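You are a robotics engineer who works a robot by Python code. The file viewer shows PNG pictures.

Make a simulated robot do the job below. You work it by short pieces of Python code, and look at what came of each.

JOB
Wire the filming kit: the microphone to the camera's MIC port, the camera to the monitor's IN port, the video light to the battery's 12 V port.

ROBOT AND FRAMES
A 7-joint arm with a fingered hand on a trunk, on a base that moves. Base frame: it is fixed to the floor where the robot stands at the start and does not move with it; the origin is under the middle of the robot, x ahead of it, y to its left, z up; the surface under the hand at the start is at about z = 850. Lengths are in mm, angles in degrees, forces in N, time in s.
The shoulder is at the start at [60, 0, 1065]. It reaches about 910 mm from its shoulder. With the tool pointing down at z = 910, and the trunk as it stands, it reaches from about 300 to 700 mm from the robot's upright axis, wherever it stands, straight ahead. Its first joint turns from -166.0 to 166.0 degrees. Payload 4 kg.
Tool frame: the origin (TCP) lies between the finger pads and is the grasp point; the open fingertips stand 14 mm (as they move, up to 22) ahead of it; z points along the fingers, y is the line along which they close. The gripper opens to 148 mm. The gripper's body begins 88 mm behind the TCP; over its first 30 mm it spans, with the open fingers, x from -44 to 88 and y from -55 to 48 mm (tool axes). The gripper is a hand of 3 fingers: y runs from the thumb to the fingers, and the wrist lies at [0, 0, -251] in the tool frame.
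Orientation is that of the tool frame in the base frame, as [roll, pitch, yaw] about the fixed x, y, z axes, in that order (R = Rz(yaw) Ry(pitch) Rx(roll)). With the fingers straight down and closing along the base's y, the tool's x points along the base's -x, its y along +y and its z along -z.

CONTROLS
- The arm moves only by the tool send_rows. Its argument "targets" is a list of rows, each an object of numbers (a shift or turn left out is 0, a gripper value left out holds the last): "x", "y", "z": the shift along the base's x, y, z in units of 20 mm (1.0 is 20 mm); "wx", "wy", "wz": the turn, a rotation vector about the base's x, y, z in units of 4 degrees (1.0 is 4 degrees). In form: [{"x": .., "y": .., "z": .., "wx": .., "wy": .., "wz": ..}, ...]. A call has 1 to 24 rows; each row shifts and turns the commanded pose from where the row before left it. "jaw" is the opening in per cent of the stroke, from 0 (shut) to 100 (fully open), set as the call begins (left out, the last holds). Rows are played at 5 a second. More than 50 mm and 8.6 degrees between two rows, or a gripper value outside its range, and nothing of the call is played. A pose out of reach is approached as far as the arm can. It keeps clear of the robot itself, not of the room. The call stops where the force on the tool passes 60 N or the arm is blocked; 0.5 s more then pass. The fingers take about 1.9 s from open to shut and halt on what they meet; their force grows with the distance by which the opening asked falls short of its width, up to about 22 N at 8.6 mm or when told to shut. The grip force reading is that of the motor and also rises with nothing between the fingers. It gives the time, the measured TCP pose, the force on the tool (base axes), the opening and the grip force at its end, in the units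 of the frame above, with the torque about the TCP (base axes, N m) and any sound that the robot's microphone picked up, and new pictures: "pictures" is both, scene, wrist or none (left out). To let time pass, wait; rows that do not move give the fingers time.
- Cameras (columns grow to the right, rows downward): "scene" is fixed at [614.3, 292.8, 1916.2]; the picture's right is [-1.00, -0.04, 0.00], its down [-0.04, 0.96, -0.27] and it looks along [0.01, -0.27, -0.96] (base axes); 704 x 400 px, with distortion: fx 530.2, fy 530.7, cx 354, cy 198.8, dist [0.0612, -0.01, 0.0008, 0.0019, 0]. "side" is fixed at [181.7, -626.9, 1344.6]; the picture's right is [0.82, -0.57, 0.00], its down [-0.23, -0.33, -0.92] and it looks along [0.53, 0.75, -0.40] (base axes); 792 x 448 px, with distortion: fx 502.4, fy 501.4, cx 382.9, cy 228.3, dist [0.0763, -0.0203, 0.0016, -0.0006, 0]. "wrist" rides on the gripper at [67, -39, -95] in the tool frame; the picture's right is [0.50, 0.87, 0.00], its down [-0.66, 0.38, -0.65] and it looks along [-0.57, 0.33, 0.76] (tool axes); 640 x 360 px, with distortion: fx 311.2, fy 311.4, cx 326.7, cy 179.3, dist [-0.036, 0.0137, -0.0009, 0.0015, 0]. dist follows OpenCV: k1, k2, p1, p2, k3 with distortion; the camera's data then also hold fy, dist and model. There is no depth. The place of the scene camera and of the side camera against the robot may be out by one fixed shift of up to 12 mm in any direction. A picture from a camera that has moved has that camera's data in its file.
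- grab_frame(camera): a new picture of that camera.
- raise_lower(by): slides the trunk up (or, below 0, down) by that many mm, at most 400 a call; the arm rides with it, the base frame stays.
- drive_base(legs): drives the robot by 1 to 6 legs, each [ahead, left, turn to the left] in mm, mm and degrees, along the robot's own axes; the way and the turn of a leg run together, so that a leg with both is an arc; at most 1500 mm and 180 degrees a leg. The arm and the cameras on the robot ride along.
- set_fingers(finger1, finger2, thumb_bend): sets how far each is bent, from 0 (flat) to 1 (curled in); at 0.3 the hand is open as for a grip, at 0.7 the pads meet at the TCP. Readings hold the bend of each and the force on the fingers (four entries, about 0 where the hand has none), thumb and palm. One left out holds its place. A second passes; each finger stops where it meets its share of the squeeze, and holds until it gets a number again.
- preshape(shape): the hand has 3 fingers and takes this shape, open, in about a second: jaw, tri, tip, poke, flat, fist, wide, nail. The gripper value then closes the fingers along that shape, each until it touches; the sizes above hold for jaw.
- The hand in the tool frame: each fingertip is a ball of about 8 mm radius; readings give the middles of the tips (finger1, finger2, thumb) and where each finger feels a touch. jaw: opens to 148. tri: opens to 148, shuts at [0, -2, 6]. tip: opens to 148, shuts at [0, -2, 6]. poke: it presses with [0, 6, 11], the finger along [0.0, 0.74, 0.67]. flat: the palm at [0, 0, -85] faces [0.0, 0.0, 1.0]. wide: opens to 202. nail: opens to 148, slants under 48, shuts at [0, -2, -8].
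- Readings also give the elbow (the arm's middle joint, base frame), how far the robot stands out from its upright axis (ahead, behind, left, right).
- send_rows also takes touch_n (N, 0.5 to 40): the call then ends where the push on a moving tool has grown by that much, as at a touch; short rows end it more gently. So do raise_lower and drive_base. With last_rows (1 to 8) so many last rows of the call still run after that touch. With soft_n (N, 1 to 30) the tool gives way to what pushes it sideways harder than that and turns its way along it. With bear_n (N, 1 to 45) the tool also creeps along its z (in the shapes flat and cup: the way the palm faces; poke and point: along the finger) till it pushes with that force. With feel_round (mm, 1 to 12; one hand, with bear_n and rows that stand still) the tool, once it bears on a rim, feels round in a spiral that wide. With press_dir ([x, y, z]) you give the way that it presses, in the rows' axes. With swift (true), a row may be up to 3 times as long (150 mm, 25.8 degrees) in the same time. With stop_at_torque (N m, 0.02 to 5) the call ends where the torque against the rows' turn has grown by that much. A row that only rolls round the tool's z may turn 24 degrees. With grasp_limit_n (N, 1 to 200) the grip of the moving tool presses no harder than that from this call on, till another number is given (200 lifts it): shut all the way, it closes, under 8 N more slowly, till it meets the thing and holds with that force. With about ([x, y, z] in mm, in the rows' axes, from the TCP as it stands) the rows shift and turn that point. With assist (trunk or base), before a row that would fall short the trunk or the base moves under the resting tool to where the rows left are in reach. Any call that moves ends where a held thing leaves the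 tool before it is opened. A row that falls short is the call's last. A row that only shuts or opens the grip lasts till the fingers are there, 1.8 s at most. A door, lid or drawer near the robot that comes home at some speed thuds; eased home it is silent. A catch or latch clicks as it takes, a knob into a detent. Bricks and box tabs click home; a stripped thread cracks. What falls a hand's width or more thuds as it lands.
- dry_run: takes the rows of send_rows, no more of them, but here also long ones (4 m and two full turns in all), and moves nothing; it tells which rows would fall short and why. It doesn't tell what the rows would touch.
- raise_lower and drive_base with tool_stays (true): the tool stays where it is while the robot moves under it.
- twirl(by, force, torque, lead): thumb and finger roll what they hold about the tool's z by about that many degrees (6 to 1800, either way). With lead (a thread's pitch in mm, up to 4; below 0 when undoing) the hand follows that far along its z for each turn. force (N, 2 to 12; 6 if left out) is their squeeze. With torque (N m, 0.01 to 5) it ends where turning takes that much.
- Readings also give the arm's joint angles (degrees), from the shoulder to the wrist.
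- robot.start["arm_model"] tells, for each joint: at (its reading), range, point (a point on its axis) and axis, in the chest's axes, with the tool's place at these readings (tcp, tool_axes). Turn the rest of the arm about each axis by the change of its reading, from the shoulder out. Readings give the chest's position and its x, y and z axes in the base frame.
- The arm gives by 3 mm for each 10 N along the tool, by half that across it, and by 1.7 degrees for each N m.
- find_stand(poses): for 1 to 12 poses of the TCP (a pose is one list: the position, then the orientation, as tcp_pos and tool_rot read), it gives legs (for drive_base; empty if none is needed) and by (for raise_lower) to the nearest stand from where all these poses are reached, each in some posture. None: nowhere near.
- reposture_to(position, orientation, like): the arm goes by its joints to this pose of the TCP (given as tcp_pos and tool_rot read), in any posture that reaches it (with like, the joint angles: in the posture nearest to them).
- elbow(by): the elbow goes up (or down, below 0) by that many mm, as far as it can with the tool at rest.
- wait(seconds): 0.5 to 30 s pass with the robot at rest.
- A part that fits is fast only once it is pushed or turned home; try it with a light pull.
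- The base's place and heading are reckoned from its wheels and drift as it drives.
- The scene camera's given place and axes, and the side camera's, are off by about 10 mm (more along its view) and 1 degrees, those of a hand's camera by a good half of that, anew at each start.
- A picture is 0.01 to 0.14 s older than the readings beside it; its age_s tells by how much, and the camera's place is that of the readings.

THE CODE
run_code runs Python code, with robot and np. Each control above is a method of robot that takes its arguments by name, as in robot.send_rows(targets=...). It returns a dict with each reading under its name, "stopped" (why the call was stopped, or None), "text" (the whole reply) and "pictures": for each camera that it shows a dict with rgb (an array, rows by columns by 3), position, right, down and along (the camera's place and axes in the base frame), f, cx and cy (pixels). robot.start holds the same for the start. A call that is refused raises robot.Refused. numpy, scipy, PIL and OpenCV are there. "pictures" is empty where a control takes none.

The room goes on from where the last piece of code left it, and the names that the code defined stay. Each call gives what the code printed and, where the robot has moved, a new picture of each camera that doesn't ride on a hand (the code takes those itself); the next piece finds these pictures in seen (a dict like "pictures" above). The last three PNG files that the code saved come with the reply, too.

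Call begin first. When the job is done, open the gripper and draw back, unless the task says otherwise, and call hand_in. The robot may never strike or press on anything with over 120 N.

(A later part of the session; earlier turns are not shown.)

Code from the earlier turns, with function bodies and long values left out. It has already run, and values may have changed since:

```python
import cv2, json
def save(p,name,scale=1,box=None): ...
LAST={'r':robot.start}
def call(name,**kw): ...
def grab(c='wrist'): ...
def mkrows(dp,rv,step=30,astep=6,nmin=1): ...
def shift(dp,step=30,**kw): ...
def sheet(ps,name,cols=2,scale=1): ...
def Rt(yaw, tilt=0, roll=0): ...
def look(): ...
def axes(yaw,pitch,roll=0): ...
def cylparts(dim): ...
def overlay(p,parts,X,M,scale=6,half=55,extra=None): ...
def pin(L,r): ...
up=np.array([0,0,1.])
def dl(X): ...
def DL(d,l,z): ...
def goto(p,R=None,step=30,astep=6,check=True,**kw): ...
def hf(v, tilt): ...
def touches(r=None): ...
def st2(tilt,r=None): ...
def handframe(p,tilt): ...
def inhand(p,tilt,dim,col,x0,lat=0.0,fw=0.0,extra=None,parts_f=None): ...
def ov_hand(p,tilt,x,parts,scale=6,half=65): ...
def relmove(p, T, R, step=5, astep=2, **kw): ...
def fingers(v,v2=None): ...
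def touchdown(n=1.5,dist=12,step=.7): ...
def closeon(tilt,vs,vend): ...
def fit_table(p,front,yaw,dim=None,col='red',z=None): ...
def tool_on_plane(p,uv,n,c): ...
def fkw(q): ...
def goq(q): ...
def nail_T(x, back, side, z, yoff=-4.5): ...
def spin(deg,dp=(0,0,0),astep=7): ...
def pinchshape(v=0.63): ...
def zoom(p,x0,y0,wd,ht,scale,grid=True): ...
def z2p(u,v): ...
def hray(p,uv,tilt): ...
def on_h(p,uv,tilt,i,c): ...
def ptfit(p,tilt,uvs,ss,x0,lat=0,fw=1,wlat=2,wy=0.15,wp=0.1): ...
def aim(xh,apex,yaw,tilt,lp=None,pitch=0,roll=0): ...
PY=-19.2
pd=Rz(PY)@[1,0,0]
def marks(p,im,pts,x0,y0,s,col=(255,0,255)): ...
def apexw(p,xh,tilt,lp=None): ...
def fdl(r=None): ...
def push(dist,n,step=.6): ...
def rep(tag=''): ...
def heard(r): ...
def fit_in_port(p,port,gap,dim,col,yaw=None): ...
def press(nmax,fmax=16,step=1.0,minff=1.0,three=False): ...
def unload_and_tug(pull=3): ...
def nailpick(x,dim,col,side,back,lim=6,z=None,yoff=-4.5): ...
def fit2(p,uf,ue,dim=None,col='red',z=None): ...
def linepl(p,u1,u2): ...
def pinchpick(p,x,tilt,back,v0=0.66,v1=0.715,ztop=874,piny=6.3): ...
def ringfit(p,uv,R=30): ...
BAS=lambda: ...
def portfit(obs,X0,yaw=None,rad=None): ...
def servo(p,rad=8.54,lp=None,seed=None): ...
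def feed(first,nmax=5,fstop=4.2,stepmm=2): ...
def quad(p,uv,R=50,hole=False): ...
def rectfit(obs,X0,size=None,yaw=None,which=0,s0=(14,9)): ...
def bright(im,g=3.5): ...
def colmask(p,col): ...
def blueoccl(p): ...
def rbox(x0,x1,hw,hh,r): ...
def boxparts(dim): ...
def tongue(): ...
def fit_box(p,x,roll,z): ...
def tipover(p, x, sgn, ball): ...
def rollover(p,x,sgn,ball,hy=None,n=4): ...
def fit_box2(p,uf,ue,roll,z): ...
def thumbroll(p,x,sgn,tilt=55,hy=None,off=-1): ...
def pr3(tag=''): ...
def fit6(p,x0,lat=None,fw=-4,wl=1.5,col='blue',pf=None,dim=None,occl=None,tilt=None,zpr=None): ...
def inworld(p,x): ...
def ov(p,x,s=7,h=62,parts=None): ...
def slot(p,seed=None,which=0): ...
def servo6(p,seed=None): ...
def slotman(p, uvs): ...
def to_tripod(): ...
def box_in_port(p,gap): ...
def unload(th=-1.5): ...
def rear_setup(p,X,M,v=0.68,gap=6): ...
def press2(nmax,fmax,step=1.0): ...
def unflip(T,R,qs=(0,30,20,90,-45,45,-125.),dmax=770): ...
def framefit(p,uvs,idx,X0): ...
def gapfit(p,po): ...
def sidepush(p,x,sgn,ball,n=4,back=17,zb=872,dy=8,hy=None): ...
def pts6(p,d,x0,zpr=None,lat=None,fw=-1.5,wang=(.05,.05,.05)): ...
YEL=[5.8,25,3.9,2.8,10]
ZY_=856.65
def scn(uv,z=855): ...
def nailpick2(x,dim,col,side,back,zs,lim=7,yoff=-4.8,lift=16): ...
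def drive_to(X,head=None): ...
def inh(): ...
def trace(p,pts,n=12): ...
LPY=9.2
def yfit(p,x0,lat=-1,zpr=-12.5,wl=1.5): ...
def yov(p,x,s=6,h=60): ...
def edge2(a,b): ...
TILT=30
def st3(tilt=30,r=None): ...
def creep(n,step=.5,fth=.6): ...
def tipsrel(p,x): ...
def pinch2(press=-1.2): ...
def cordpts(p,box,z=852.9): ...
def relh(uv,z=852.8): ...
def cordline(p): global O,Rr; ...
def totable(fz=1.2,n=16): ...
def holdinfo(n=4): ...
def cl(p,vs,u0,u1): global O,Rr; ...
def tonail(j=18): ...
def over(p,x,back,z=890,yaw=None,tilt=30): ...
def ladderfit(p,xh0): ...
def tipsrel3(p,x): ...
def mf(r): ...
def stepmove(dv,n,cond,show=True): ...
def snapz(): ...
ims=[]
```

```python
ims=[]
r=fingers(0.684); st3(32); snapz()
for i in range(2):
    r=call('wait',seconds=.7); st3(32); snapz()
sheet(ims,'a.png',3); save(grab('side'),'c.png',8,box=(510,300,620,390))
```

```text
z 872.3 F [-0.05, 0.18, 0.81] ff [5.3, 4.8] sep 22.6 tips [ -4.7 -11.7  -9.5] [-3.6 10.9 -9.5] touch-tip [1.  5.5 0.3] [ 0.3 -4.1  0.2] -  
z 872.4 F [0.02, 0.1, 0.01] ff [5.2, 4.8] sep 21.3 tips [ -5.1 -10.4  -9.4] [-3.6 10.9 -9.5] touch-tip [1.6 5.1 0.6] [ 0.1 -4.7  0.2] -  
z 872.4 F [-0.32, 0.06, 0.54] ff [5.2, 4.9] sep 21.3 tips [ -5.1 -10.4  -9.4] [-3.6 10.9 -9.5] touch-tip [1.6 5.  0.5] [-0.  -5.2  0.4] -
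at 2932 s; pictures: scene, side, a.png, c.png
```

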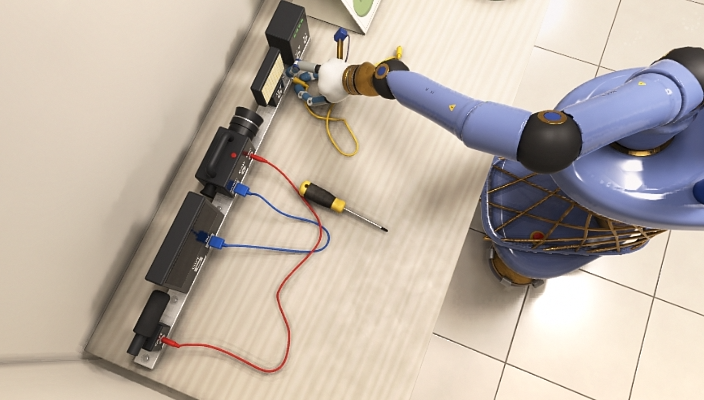

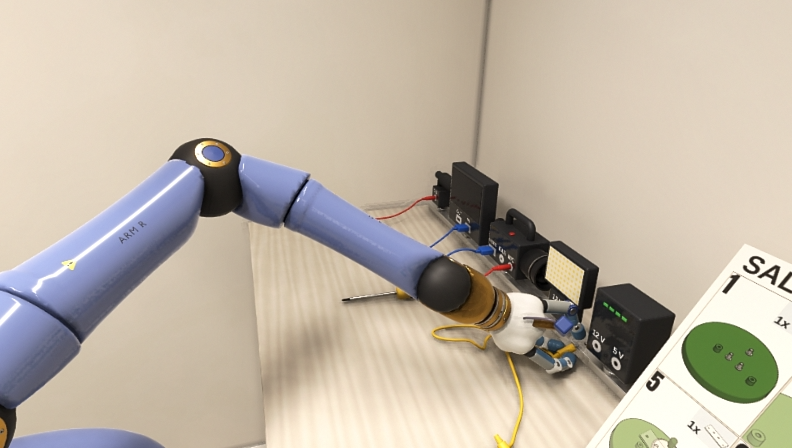

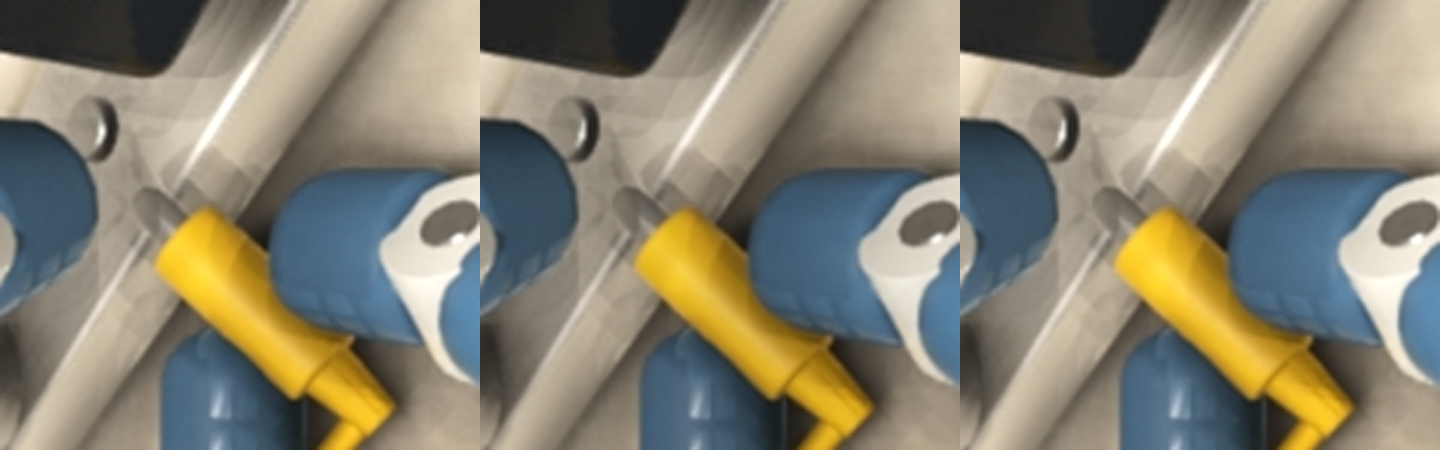

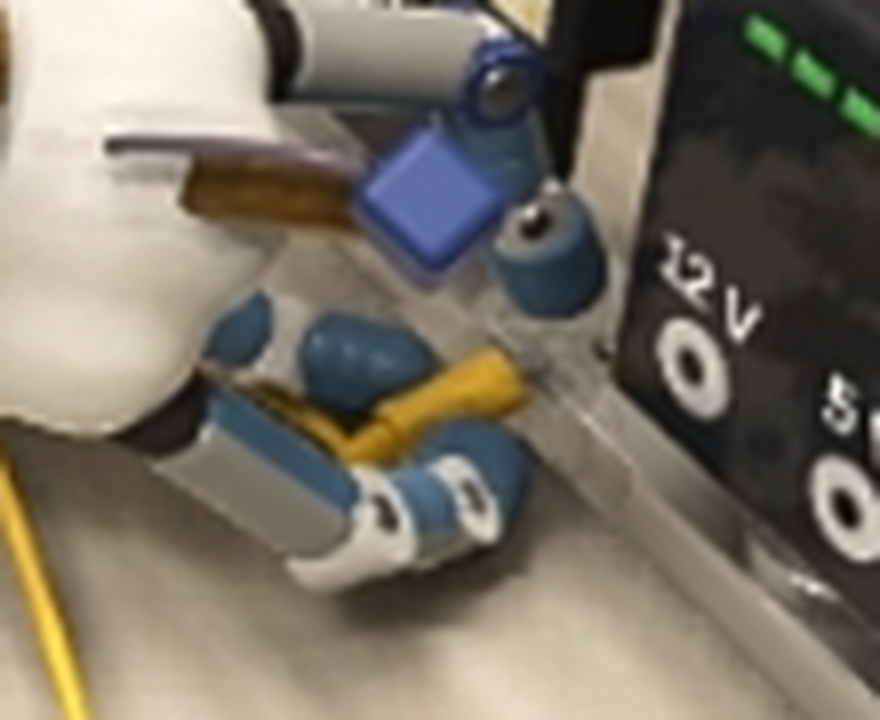

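```python
ims=[]
for i in range(12):
    F=mf(LAST['r'])@BAS(); dz=-.7 if F[2]<3 else 0
    r=call('send_rows',targets=mkrows(0.6*pd+dz*up,[0,0,0],1)+[{}]*3); F=mf(r)@BAS(); print(F.round(1),dl(np.array(r['tcp_pos'])),end=' '); st3(32)
    if i%2: snapz()
    if r['stopped'] or min(r['finger forces'][:2])<1.5 or F[0]<-6 or F[2]>6: break
snapz(); sheet(ims,'a.png',3)
```

```text
[0.2 0.  0.3] [815.1  22.5 872.4] z 872.4 F [0.21, -0.06, 0.33] ff [5.2, 4.9] sep 21.3 tips [ -5.1 -10.4  -9.4] [-3.6 10.9 -9.5] touch-tip [ 1.3  4.  -0.4] [-0.6 -4.8 -0.4] -  
[-0.8  0.2  1.2] [816.4  22.2 869.6] z 869.6 F [-0.72, 0.47, 1.2] ff [5.2, 4.7] sep 21.9 tips [ -3.4 -10.8  -9.8] [-3.4 11.1 -8.9] touch-tip [-0.3  4.7  0.4] [ 0.3 -6.   0.6] -  
[-1.  -0.1  2.5] [816.7  22.5 869.1] z 869.1 F [-1.01, 0.29, 2.51] ff [5.5, 4.8] sep 21.9 tips [ -3.4 -10.8  -9.8] [-3.4 11.1 -8.9] touch-tip [-0.2  4.1  0.9] [ 0.5 -5.6  0.8] -  
[-1.5  0.1  2.9] [816.1  22.  869.6] z 869.6 F [-1.39, 0.56, 2.91] ff [5.5, 4.8] sep 22.1 tips [ -3.4 -10.8  -9.8] [-3.3 11.2 -8.3] touch-tip [0.  4.6 1.1] [-0.  -5.  -0.4] -  
[-1.8 -0.5  3.3] [816.1  22.2 869.4] z 869.4 F [-1.86, 0.11, 3.3] ff [5.7, 5.0] sep 22.1 tips [ -3.4 -10.8  -9.8] [-3.3 11.2 -8.3] touch-tip [-0.2  4.5  0.5] [ 0.5 -4.7 -0.8] -  
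[-1.5 -0.1  3.6] [818.1  21.5 868.9] z 868.9 F [-1.48, 0.36, 3.59] ff [5.5, 5.0] sep 22.2 tips [ -3.4 -10.8  -9.8] [-1.9 11.2 -7.7] touch-tip [0.6 4.8 1.1] [ 0.3 -5.2 -0.3] -  
[-1.6  0.1  3.4] [818.2  21.4 868.9] z 868.9 F [-1.52, 0.6, 3.41] ff [5.5, 5.0] sep 22.2 tips [ -3.4 -10.8  -9.8] [-1.9 11.2 -7.7] touch-tip [0.1 5.1 0.3] [ 0.3 -4.8 -0.3] -  
[-1.7 -0.4  3.4] [818.2  21.4 868.9] z 868.9 F [-1.74, 0.23, 3.43] ff [5.5, 5.0] sep 22.2 tips [ -3.4 -10.8  -9.8] [-1.9 11.2 -7.7] touch-tip [1.5 4.9 1.2] [ 0.1 -5.3 -0. ] -  
[-2.6  0.   3.5] [818.1  22.2 867.5] z 867.5 F [-2.41, 0.84, 3.49] ff [5.6, 5.3] sep 22.2 tips [ -3.4 -10.8  -9.8] [-1.9 11.2 -7.7] touch-tip [0.5 5.9 1.3] [ 0.4 -5.1 -0.5] -  
[-4.4  0.1  3.7] [818.5  22.1 867.6] z 867.6 F [-4.16, 1.51, 3.66] ff [5.9, 5.6] sep 22.2 tips [ -3.4 -10.8  -9.8] [-1.9 11.2 -7.7] touch-tip [1.  6.2 1.4] [ 0.1 -5.2 -1. ] -  
[-4.7  0.4  3.4] [818.7  22.1 867.6] z 867.6 F [-4.31, 1.95, 3.42] ff [5.9, 5.7] sep 22.2 tips [ -3.4 -10.8  -9.8] [-1.9 11.2 -7.7] touch-tip [0.1 5.3 1.4] [ 0.1 -5.7 -1.3] -  
[-4.6 -0.   3.5] [818.7  22.1 867.6] z 867.6 F [-4.37, 1.51, 3.53] ff [5.8, 5.6] sep 22.2 tips [ -3.4 -10.8  -9.8] [-1.9 11.2 -7.7] touch-tip [0.4 6.4 1.6] [-0.3 -4.9 -0.9] -
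at 2943 s; pictures: scene, side, a.png
```

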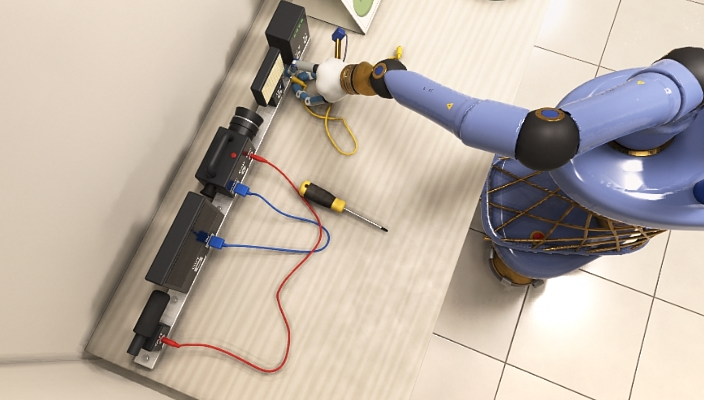

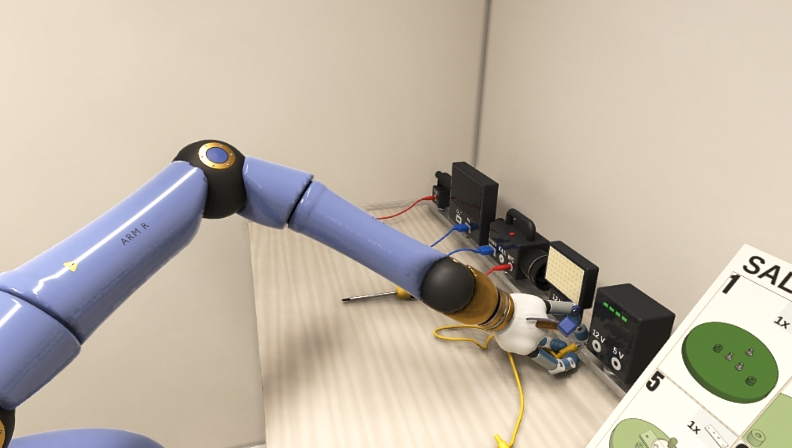

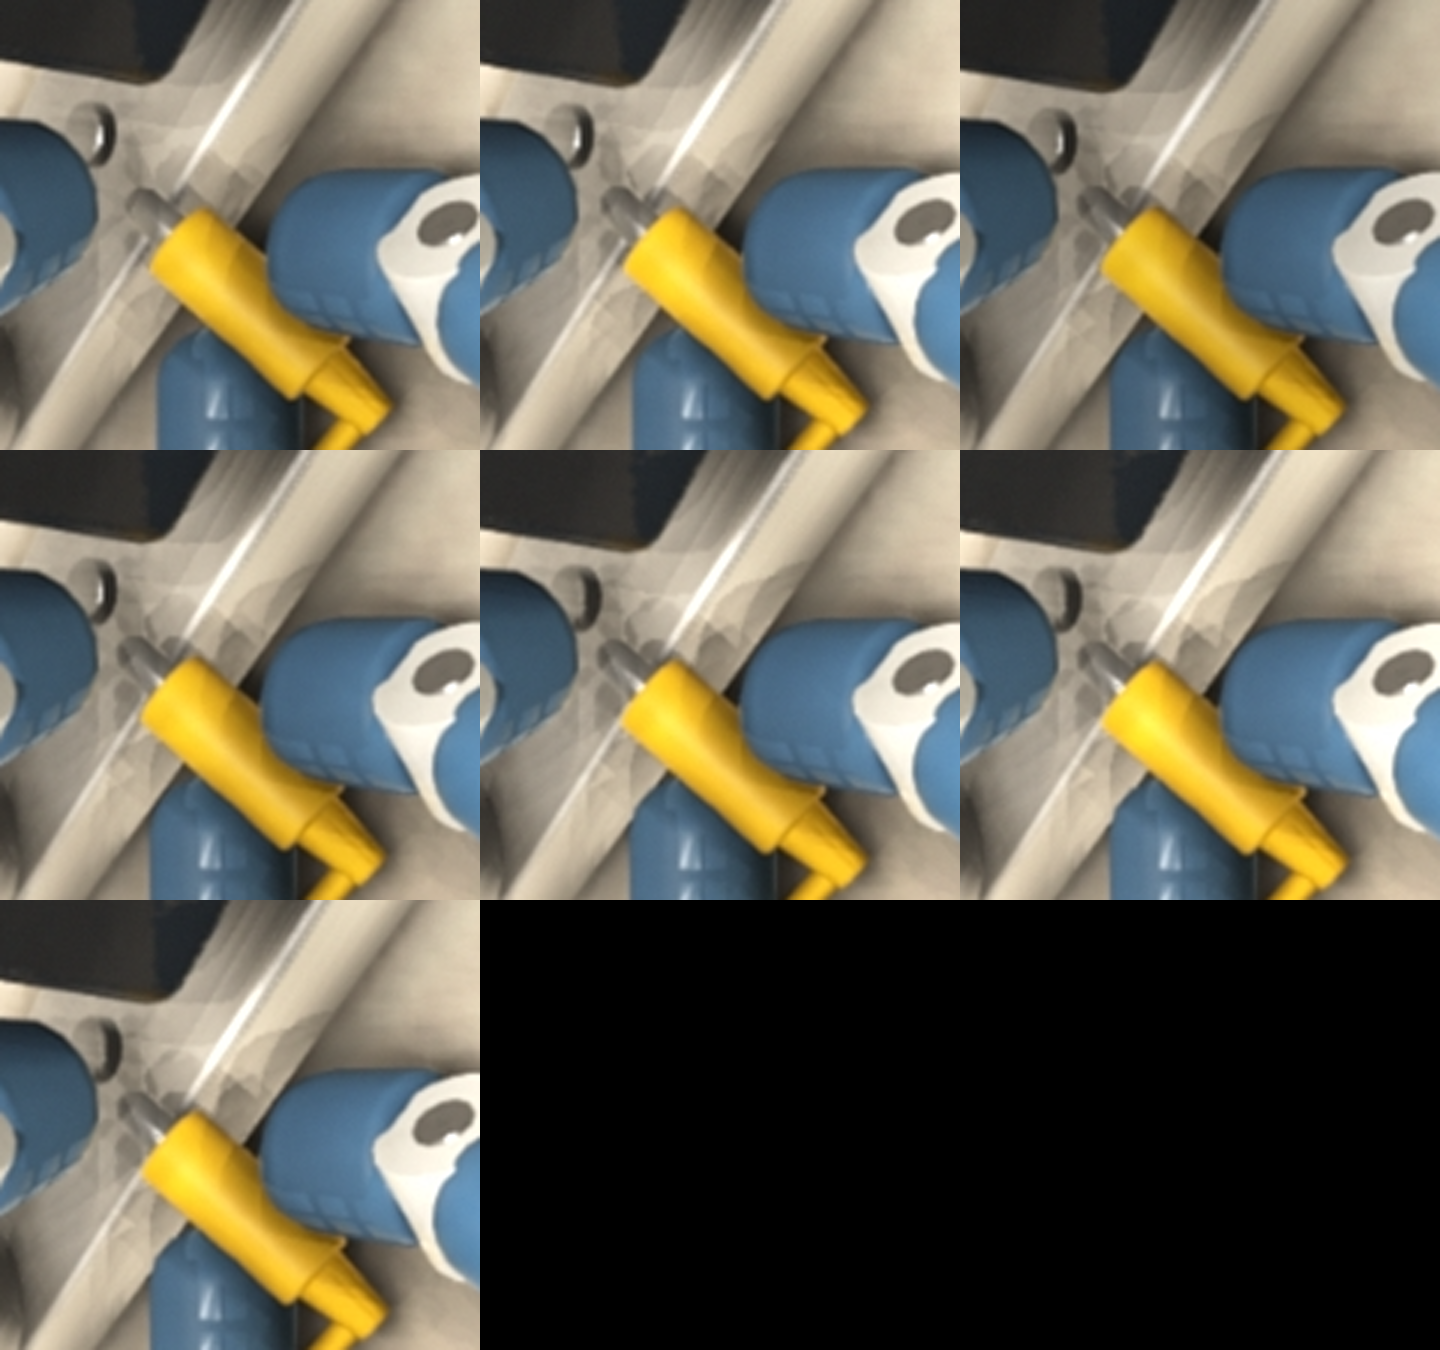

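```python
def st4(tl=32):
    r=LAST['r']; st3(tl); print('      thumb',r['finger forces'][4],hf(r['fingertips'][2],tl).round(1),'bend',r['bend'])
r=shift(-2.5*pd+2*up,step=.7); r=shift(5*up,step=1); r=call('wait',seconds=.5); st4()
p=look(); tp=np.array(r['fingertips']); xh=yfit(p,np.array([15,0,-9,0,-4,0.]),lat=0,zpr=-9); print(xh)
ims=[]; snapz()
for b in (0.64,0.655,0.665,0.675):
    r=call('set_fingers',thumb_bend=b); st4(); snapz()
    if r['finger forces'][4]>1.0 or min(r['finger forces'][:2])<1.5: break
sheet(ims,'a.png',3)
```

```text
z 875.0 F [-0.85, 0.46, 0.08] ff [5.5, 5.5] sep 22.8 tips [ -3.7 -10.8 -10.5] [-2.2 11.9 -8.5] touch-tip [-0.2  5.7  1.1] [-1.4 -5.  -0.9] -  
      thumb 0.0 [26.6 -0.6  9.5] bend [0.67, 0.67, 0.6]
[ 12.9  -0.4 -10.7   2.7 -12.3   0. ]
z 874.9 F [-0.62, 0.43, -0.22] ff [3.2, 3.1] sep 21.6 tips [  1.3 -10.4  -5.4] [-1.1 10.9 -7.8] touch-tip [-0.6  6.6 -1.5] [ 0.2 -3.4 -0.1] -  
      thumb 0.0 [19.1 -0.2  4.7] bend [0.69, 0.68, 0.64]
z 874.8 F [-0.14, 0.36, -0.3] ff [1.6, 1.8] sep 22.2 tips [ -3.5 -11.9 -11.2] [-2.4 10.  -7.9] touch-tip [-0.1  7.3  0.7] [-1.9 -2.9  0.4] -  
      thumb 0.1 [17.4  0.1  3.5] bend [0.66, 0.68, 0.65]
z 874.9 F [-0.14, -0.03, -0.13] ff [0.7, 0.9] sep 22.3 tips [ -3.6 -11.7 -11.4] [-1.9 10.  -6.6] touch-tip [0.3 6.5 1.5] [ 0.3 -3.9 -1.6] -  
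      thumb 0.1 [16.5 -0.   2.8] bend [0.65, 0.68, 0.66]
at 2949 s; pictures: scene, side, a.png
```

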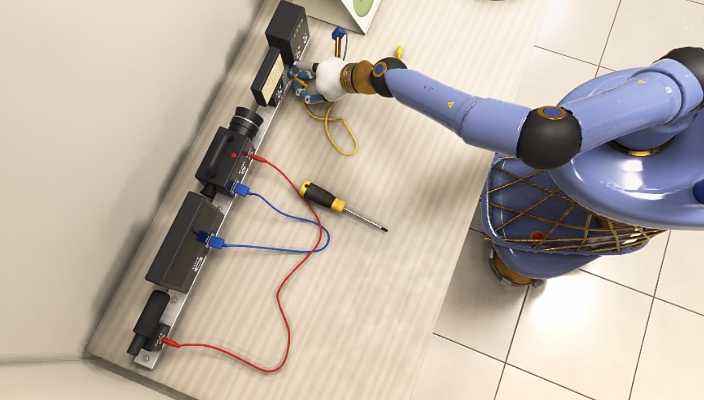

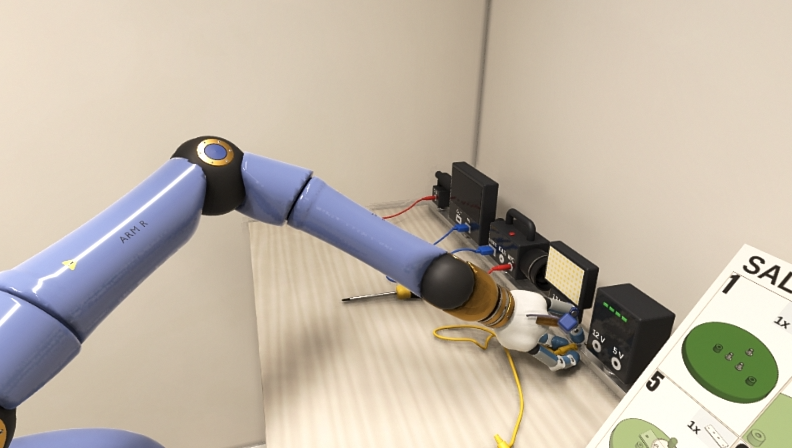

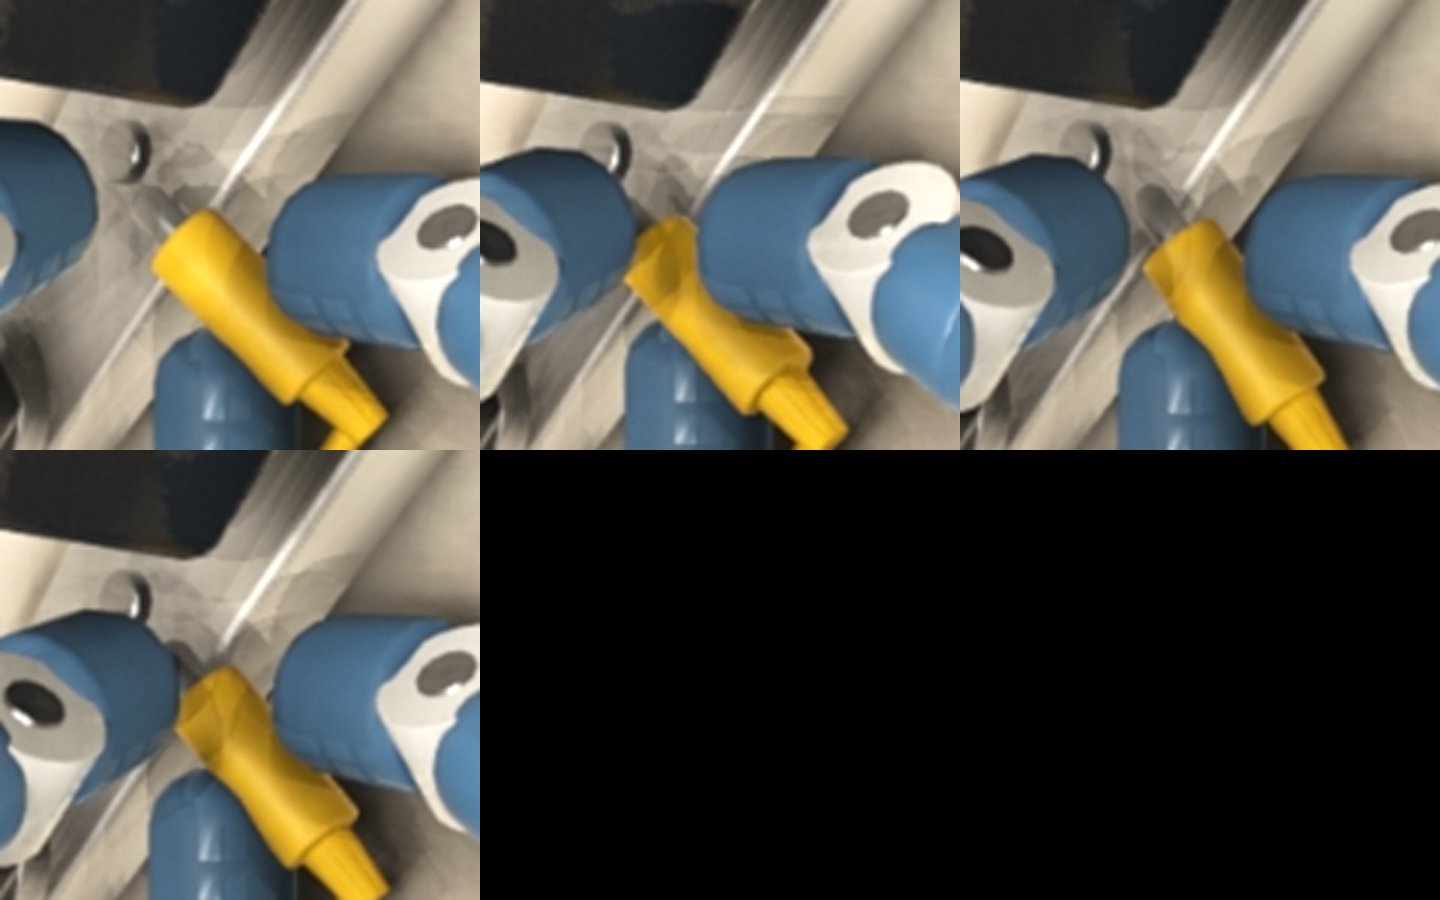

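```python
def f3(a,t): return call('set_fingers',finger1=a,finger2=a,thumb_bend=t)
ims=[]
r=f3(0.684,0.66); st4(); snapz(); r=call('wait',seconds=.7); st4(); snapz()
p=look(); x_=yfit(p,np.array([10,0,-10,0,-10,0.]),lat=-.5,zpr=-9); print(x_, dl(apexw(p,x_,TILT,LPY)), inworld(p,x_)[2])
ims.append(cv2.resize(yov(p,x_,3,80),(480,450)))
sheet(ims,'a.png',3); save(grab('side'),'c.png',8,box=(510,300,620,390))
```

```text
z 874.9 F [0.02, -0.04, 0.12] ff [0.1, 0.1] sep 24.8 tips [ -6.6 -14.1 -13.7] [-0.3  8.2 -4.8]  
      thumb 0.1 [16.5 -0.   2.8] bend [0.63, 0.71, 0.66]
z 875.1 F [0.17, 0.0, 0.2] ff [1.5, 1.1] sep 20.0 tips [-0.8 -5.7 -5.3] [-5.1 13.5 -8.8] touch-tip [-0.7  4.7 -3.6] [ 1.3 -4.7 -2.1] -  
      thumb 0.1 [16.5 -0.   2.8] bend [0.71, 0.66, 0.66]
[ 8.2  0.9 -7.4  0.9  9.6  0. ] [836.9  23.1 877.4] [-16.7  35.2  -0.6]
at 2951 s; pictures: scene, side, a.png, c.png
```

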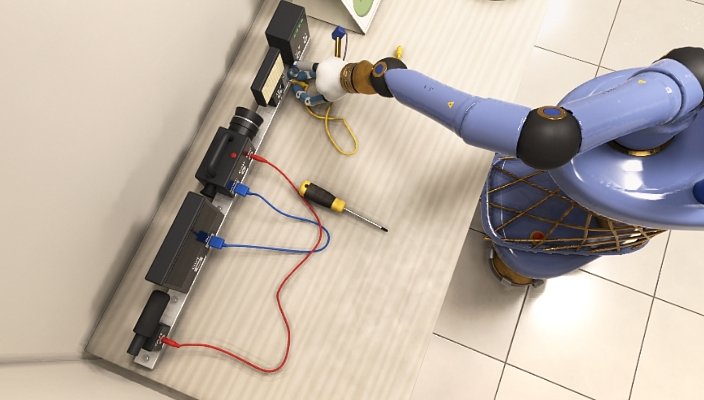

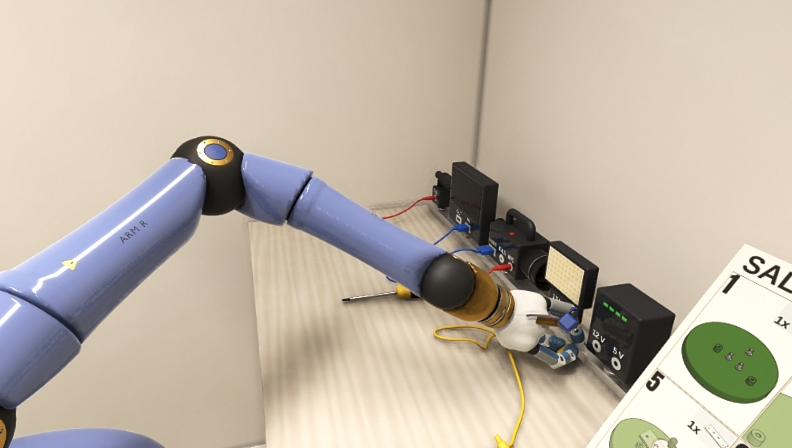

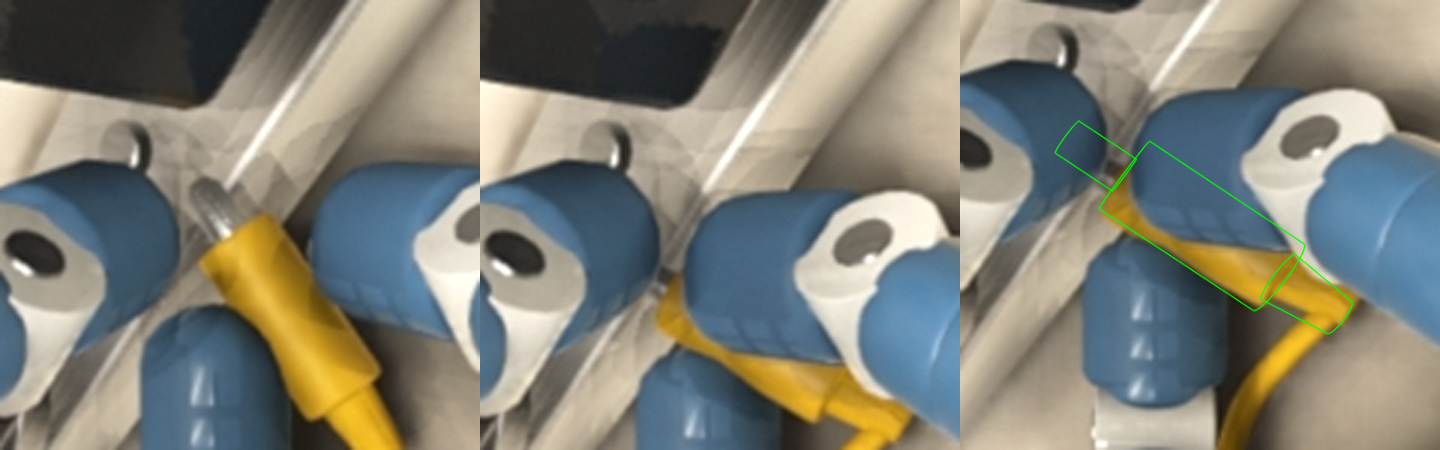

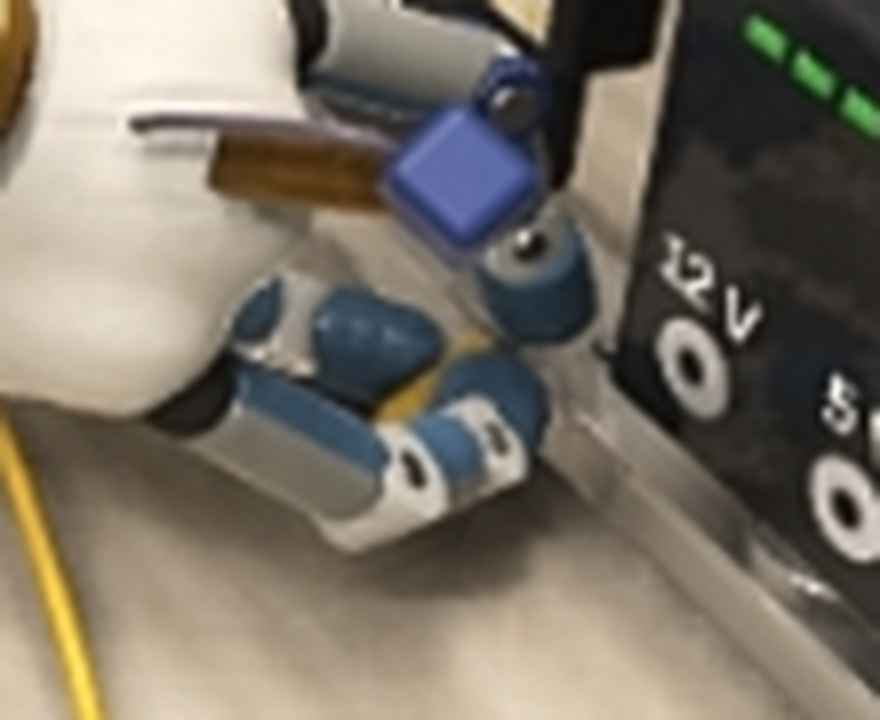

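```python
r=f3(0.635,0.6); st4(); r=call('wait',seconds=.7); st4()
r=shift(12*up,step=3); r=shift(-75*pd+30*up,step=10); r=goto(DL(700,30,950),Rt(PY,25),step=10,astep=4)
r=pinchshape(0.63); r=call('send_rows',targets=[{}],grasp_limit_n=200)
p=look(); save(p,'a.png',1.6)
```

```text
z 874.8 F [-0.01, 0.27, 0.77] ff [0.0, 0.0] sep 36.3 tips [ -4.7 -17.9 -10.2] [ -6.2  18.4 -11.1]  
      thumb 0.1 [26.5  0.6  9.7] bend [0.63, 0.63, 0.6]
z 874.9 F [-0.29, -0.17, -0.25] ff [0.1, 0.1] sep 35.8 tips [ -4.7 -17.9 -10.2] [ -5.   17.9 -10.3]  
      thumb 0.0 [26.5  0.6  9.7] bend [0.63, 0.63, 0.6]
at 2965 s; pictures: scene, side, a.png
```

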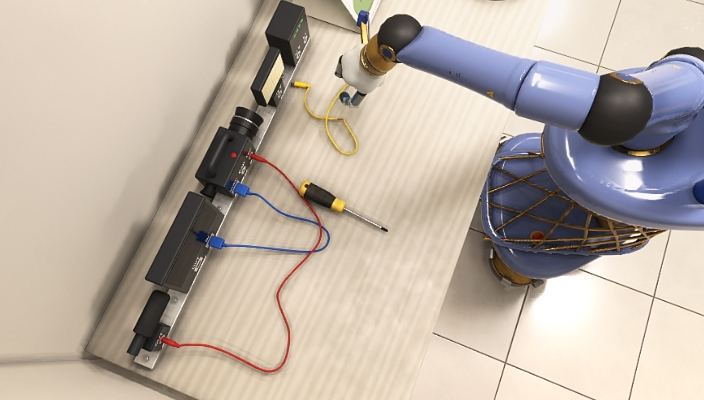

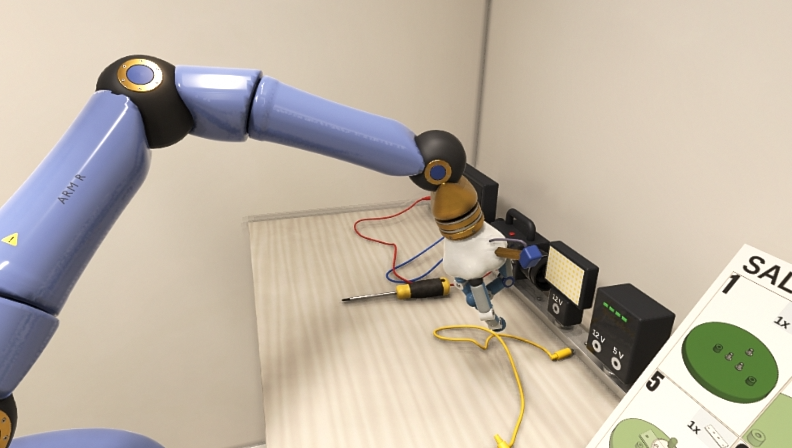

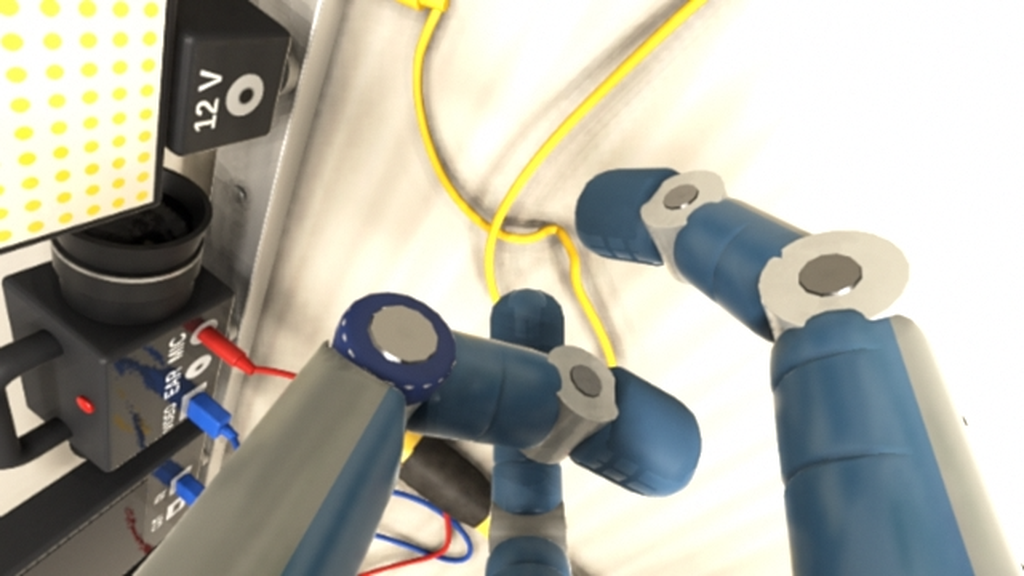

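```python
r=goto(DL(785,18,905),Rt(PY+8,35),step=10,astep=4); r=call('wait',seconds=.5); p=look()
x=fit_table(p,DL(828,22,ZY_),PY+10,YEL,'yellow',ZY_); print(x,dl(x[:3]))
ims=[overlay(p,cylparts(YEL)+pin(LPY,2.75),x[:3],axes(*x[3:5]),3,110)]
p,x=over(p,x,18.5,877,tilt=35)
ims.append(overlay(p,cylparts(YEL)+pin(LPY,2.75),x[:3],axes(*x[3:5]),3,110)); sheet(ims,'a.png')
```

```text
[ 789.2 -252.3  856.7   -6.4   -0.1] [828.1  25.6 856.7]
plug [ 789.9 -254.2  856.5   -7.1   -0.1] [829.5  24.  856.5] tips [[-20.9, -17.3, 7.3], [-20.0, 18.7, 8.4]]
at 2970 s; pictures: scene, side, a.png
```

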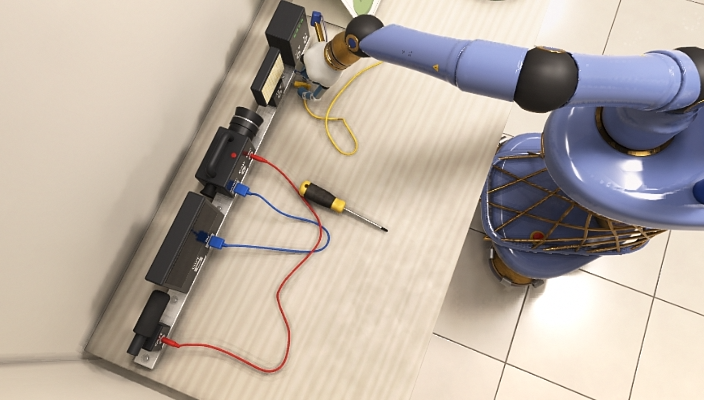

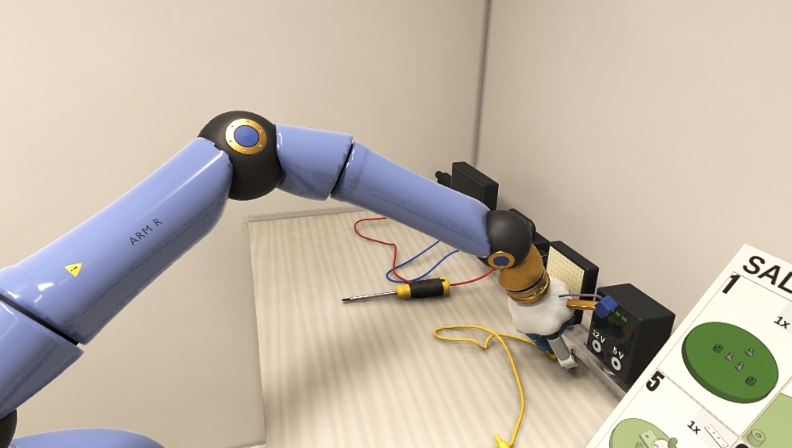

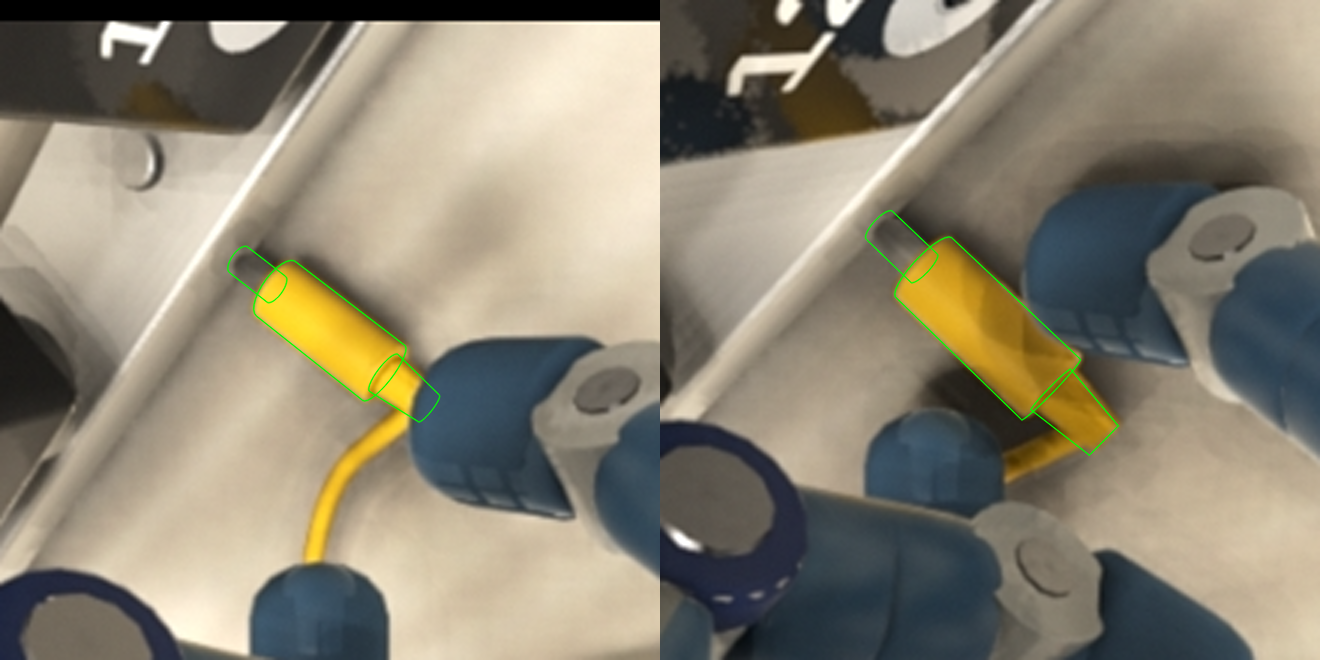

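```python
r=fingers(0.664); r=shift([0,0,-3],step=2); r=totable(.5)
r=fingers(0.684); st3(35)
for dz in (1,1,2): r=shift([0,0,dz],step=1.5)
r=shift(-8*pd+4*up,step=2)
tp,tt=holdinfo(2)
p=look(); lat=tp[:,1].mean()
xh=yfit(p,np.array([16,lat,-14,0,-5,0.]),lat=lat,zpr=-12.5); print(xh, dl(apexw(p,xh,TILT,LPY)))
ims=[yov(p,xh,3,110)]
Rg=Rt(PY-.5*xh[3],57); Hd=Rg@Rt(0,30).T; T=DL(826,38,877)-Hd@(xh[:3]+LPY*axes(xh[3],xh[4])[:,0]); print(dl(T))
r=relmove(p,T,Rg,step=2,astep=1.5); r=call('wait',seconds=.5); st3(57); p=look()
xh=yfit(p,xh,lat=lat,zpr=-12.5); print(xh, dl(apexw(p,xh,TILT,LPY)),inworld(p,xh)[2])
ims.append(yov(p,xh,3,110)); sheet(ims,'a.png')
```

```text
z 868.8 F [-0.46, -0.21, 2.0] ff [1.8, 1.8] sep 27.4 tips [ -5.4 -13.6  -9. ] [-4.3 13.8 -8.9] touch-tip [ 1.7  5.  -9.2] [ 2.1 -4.9 -8.4] -  
z 868.2 F [-1.46, 0.46, 2.84] ff [6.7, 5.1] sep 22.3 tips [ -3.4 -12.3  -8.4] [-2.  10.  -8.7] touch-tip [ 0.1  5.8 -3.2] [-1.  -6.3 -1.7] -  
tips [[-7.4, -11.4, -10.7], [-4.1, 11.6, -7.9]] touch [[-6.7, -5.5, -13.0], [-5.5, 5.9, -11.4]] diff [[0.7, 5.9, -2.2], [-1.4, -5.7, -3.5]] gap 11.4 ff [4.4, 4.2]
[ 10.4  -4.7 -16.1 -12.9 -10.6   0. ] [826.3  16.9 858.7]
[800.1  41.7 884.1]
z 886.2 F [0.01, -0.07, -0.36] ff [4.2, 4.1] sep 22.1 tips [ -1.7 -11.4 -12.9] [-0.  10.1 -8.3] touch-tip [ 1.3  6.3 -1.3] [ 0.3 -4.2 -3.3] -  
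[  9.7  -4.1 -16.9  -9.1 -18.2   0. ] [827.1  40.3 876.6] [-21.6   8.9   4. ]
at 2991 s; pictures: scene, side, a.png
```

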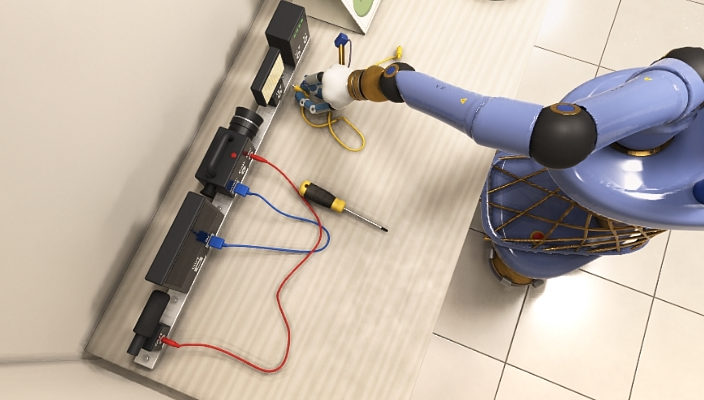

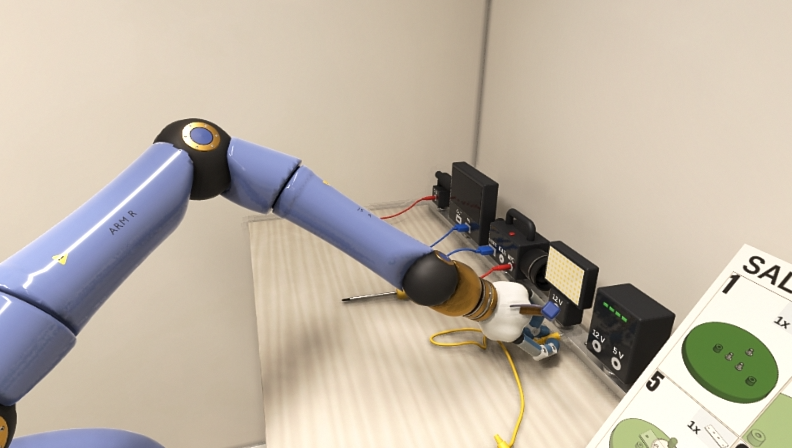

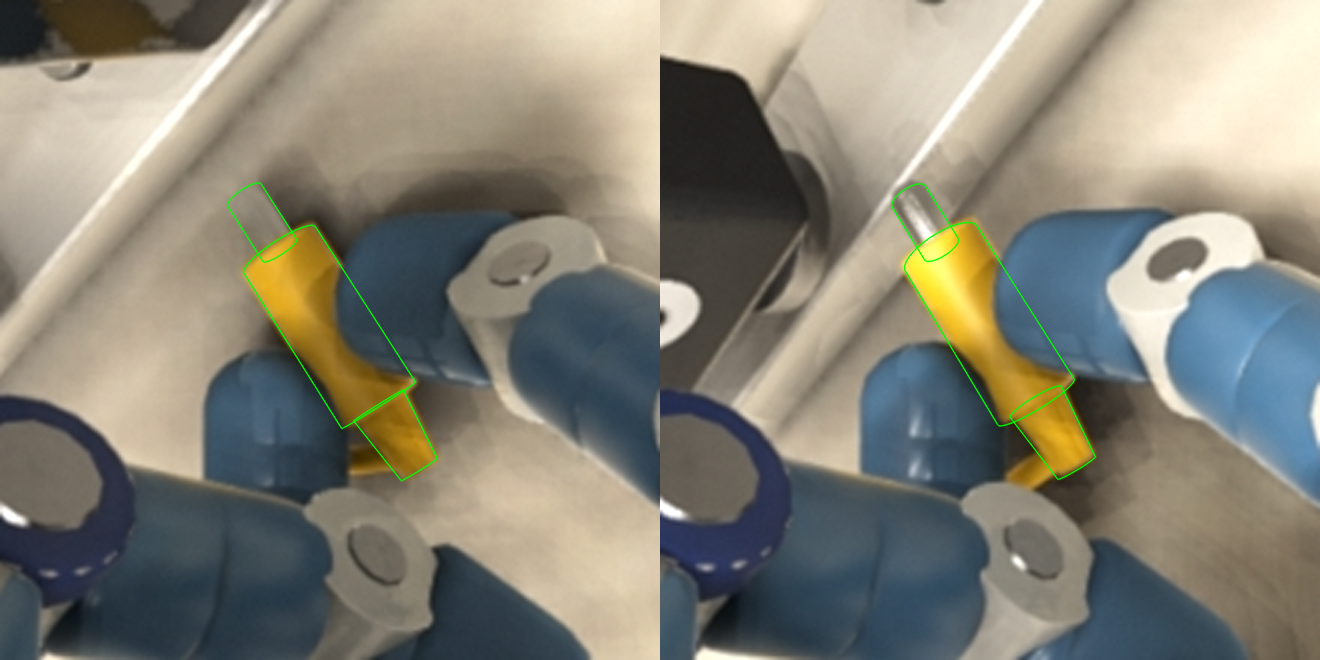

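```python
r=shift(16*pd-2*up,step=2,touch_n=2); ims=[]; snapz()
for k in range(3):
    r=stepmove([0,0,-.8],7,lambda F,r:F[2]>2.5 or min(r['finger forces'][:2])<1); snapz()
    if mf(r)[2]>2.5 or min(r['finger forces'][:2])<1: break
sheet(ims,'a.png',2)
```

```text
6 F [0.2 0.  0.1] [816.9  44.5 877.9] z 877.9 F [0.19, -0.03, 0.12] ff [4.2, 4.0] sep 21.7 tips [ -2.3 -10.7 -14.1] [-0.  10.1 -8.3] touch-tip [2.  5.7 0.2] [ 0.9 -3.1 -4. ] -  
5 F [-0.  -0.   2.9] [815.7  44.4 873.2] z 873.2 F [-0.03, 0.0, 2.92] ff [4.7, 5.0] sep 21.6 tips [ -1.5 -10.2 -13.9] [ 0.8 10.3 -7.6] touch-tip [1.5 3.8 0.1] [ 0.1 -5.4 -2.7] -
at 3006 s; pictures: scene, side, a.png
```

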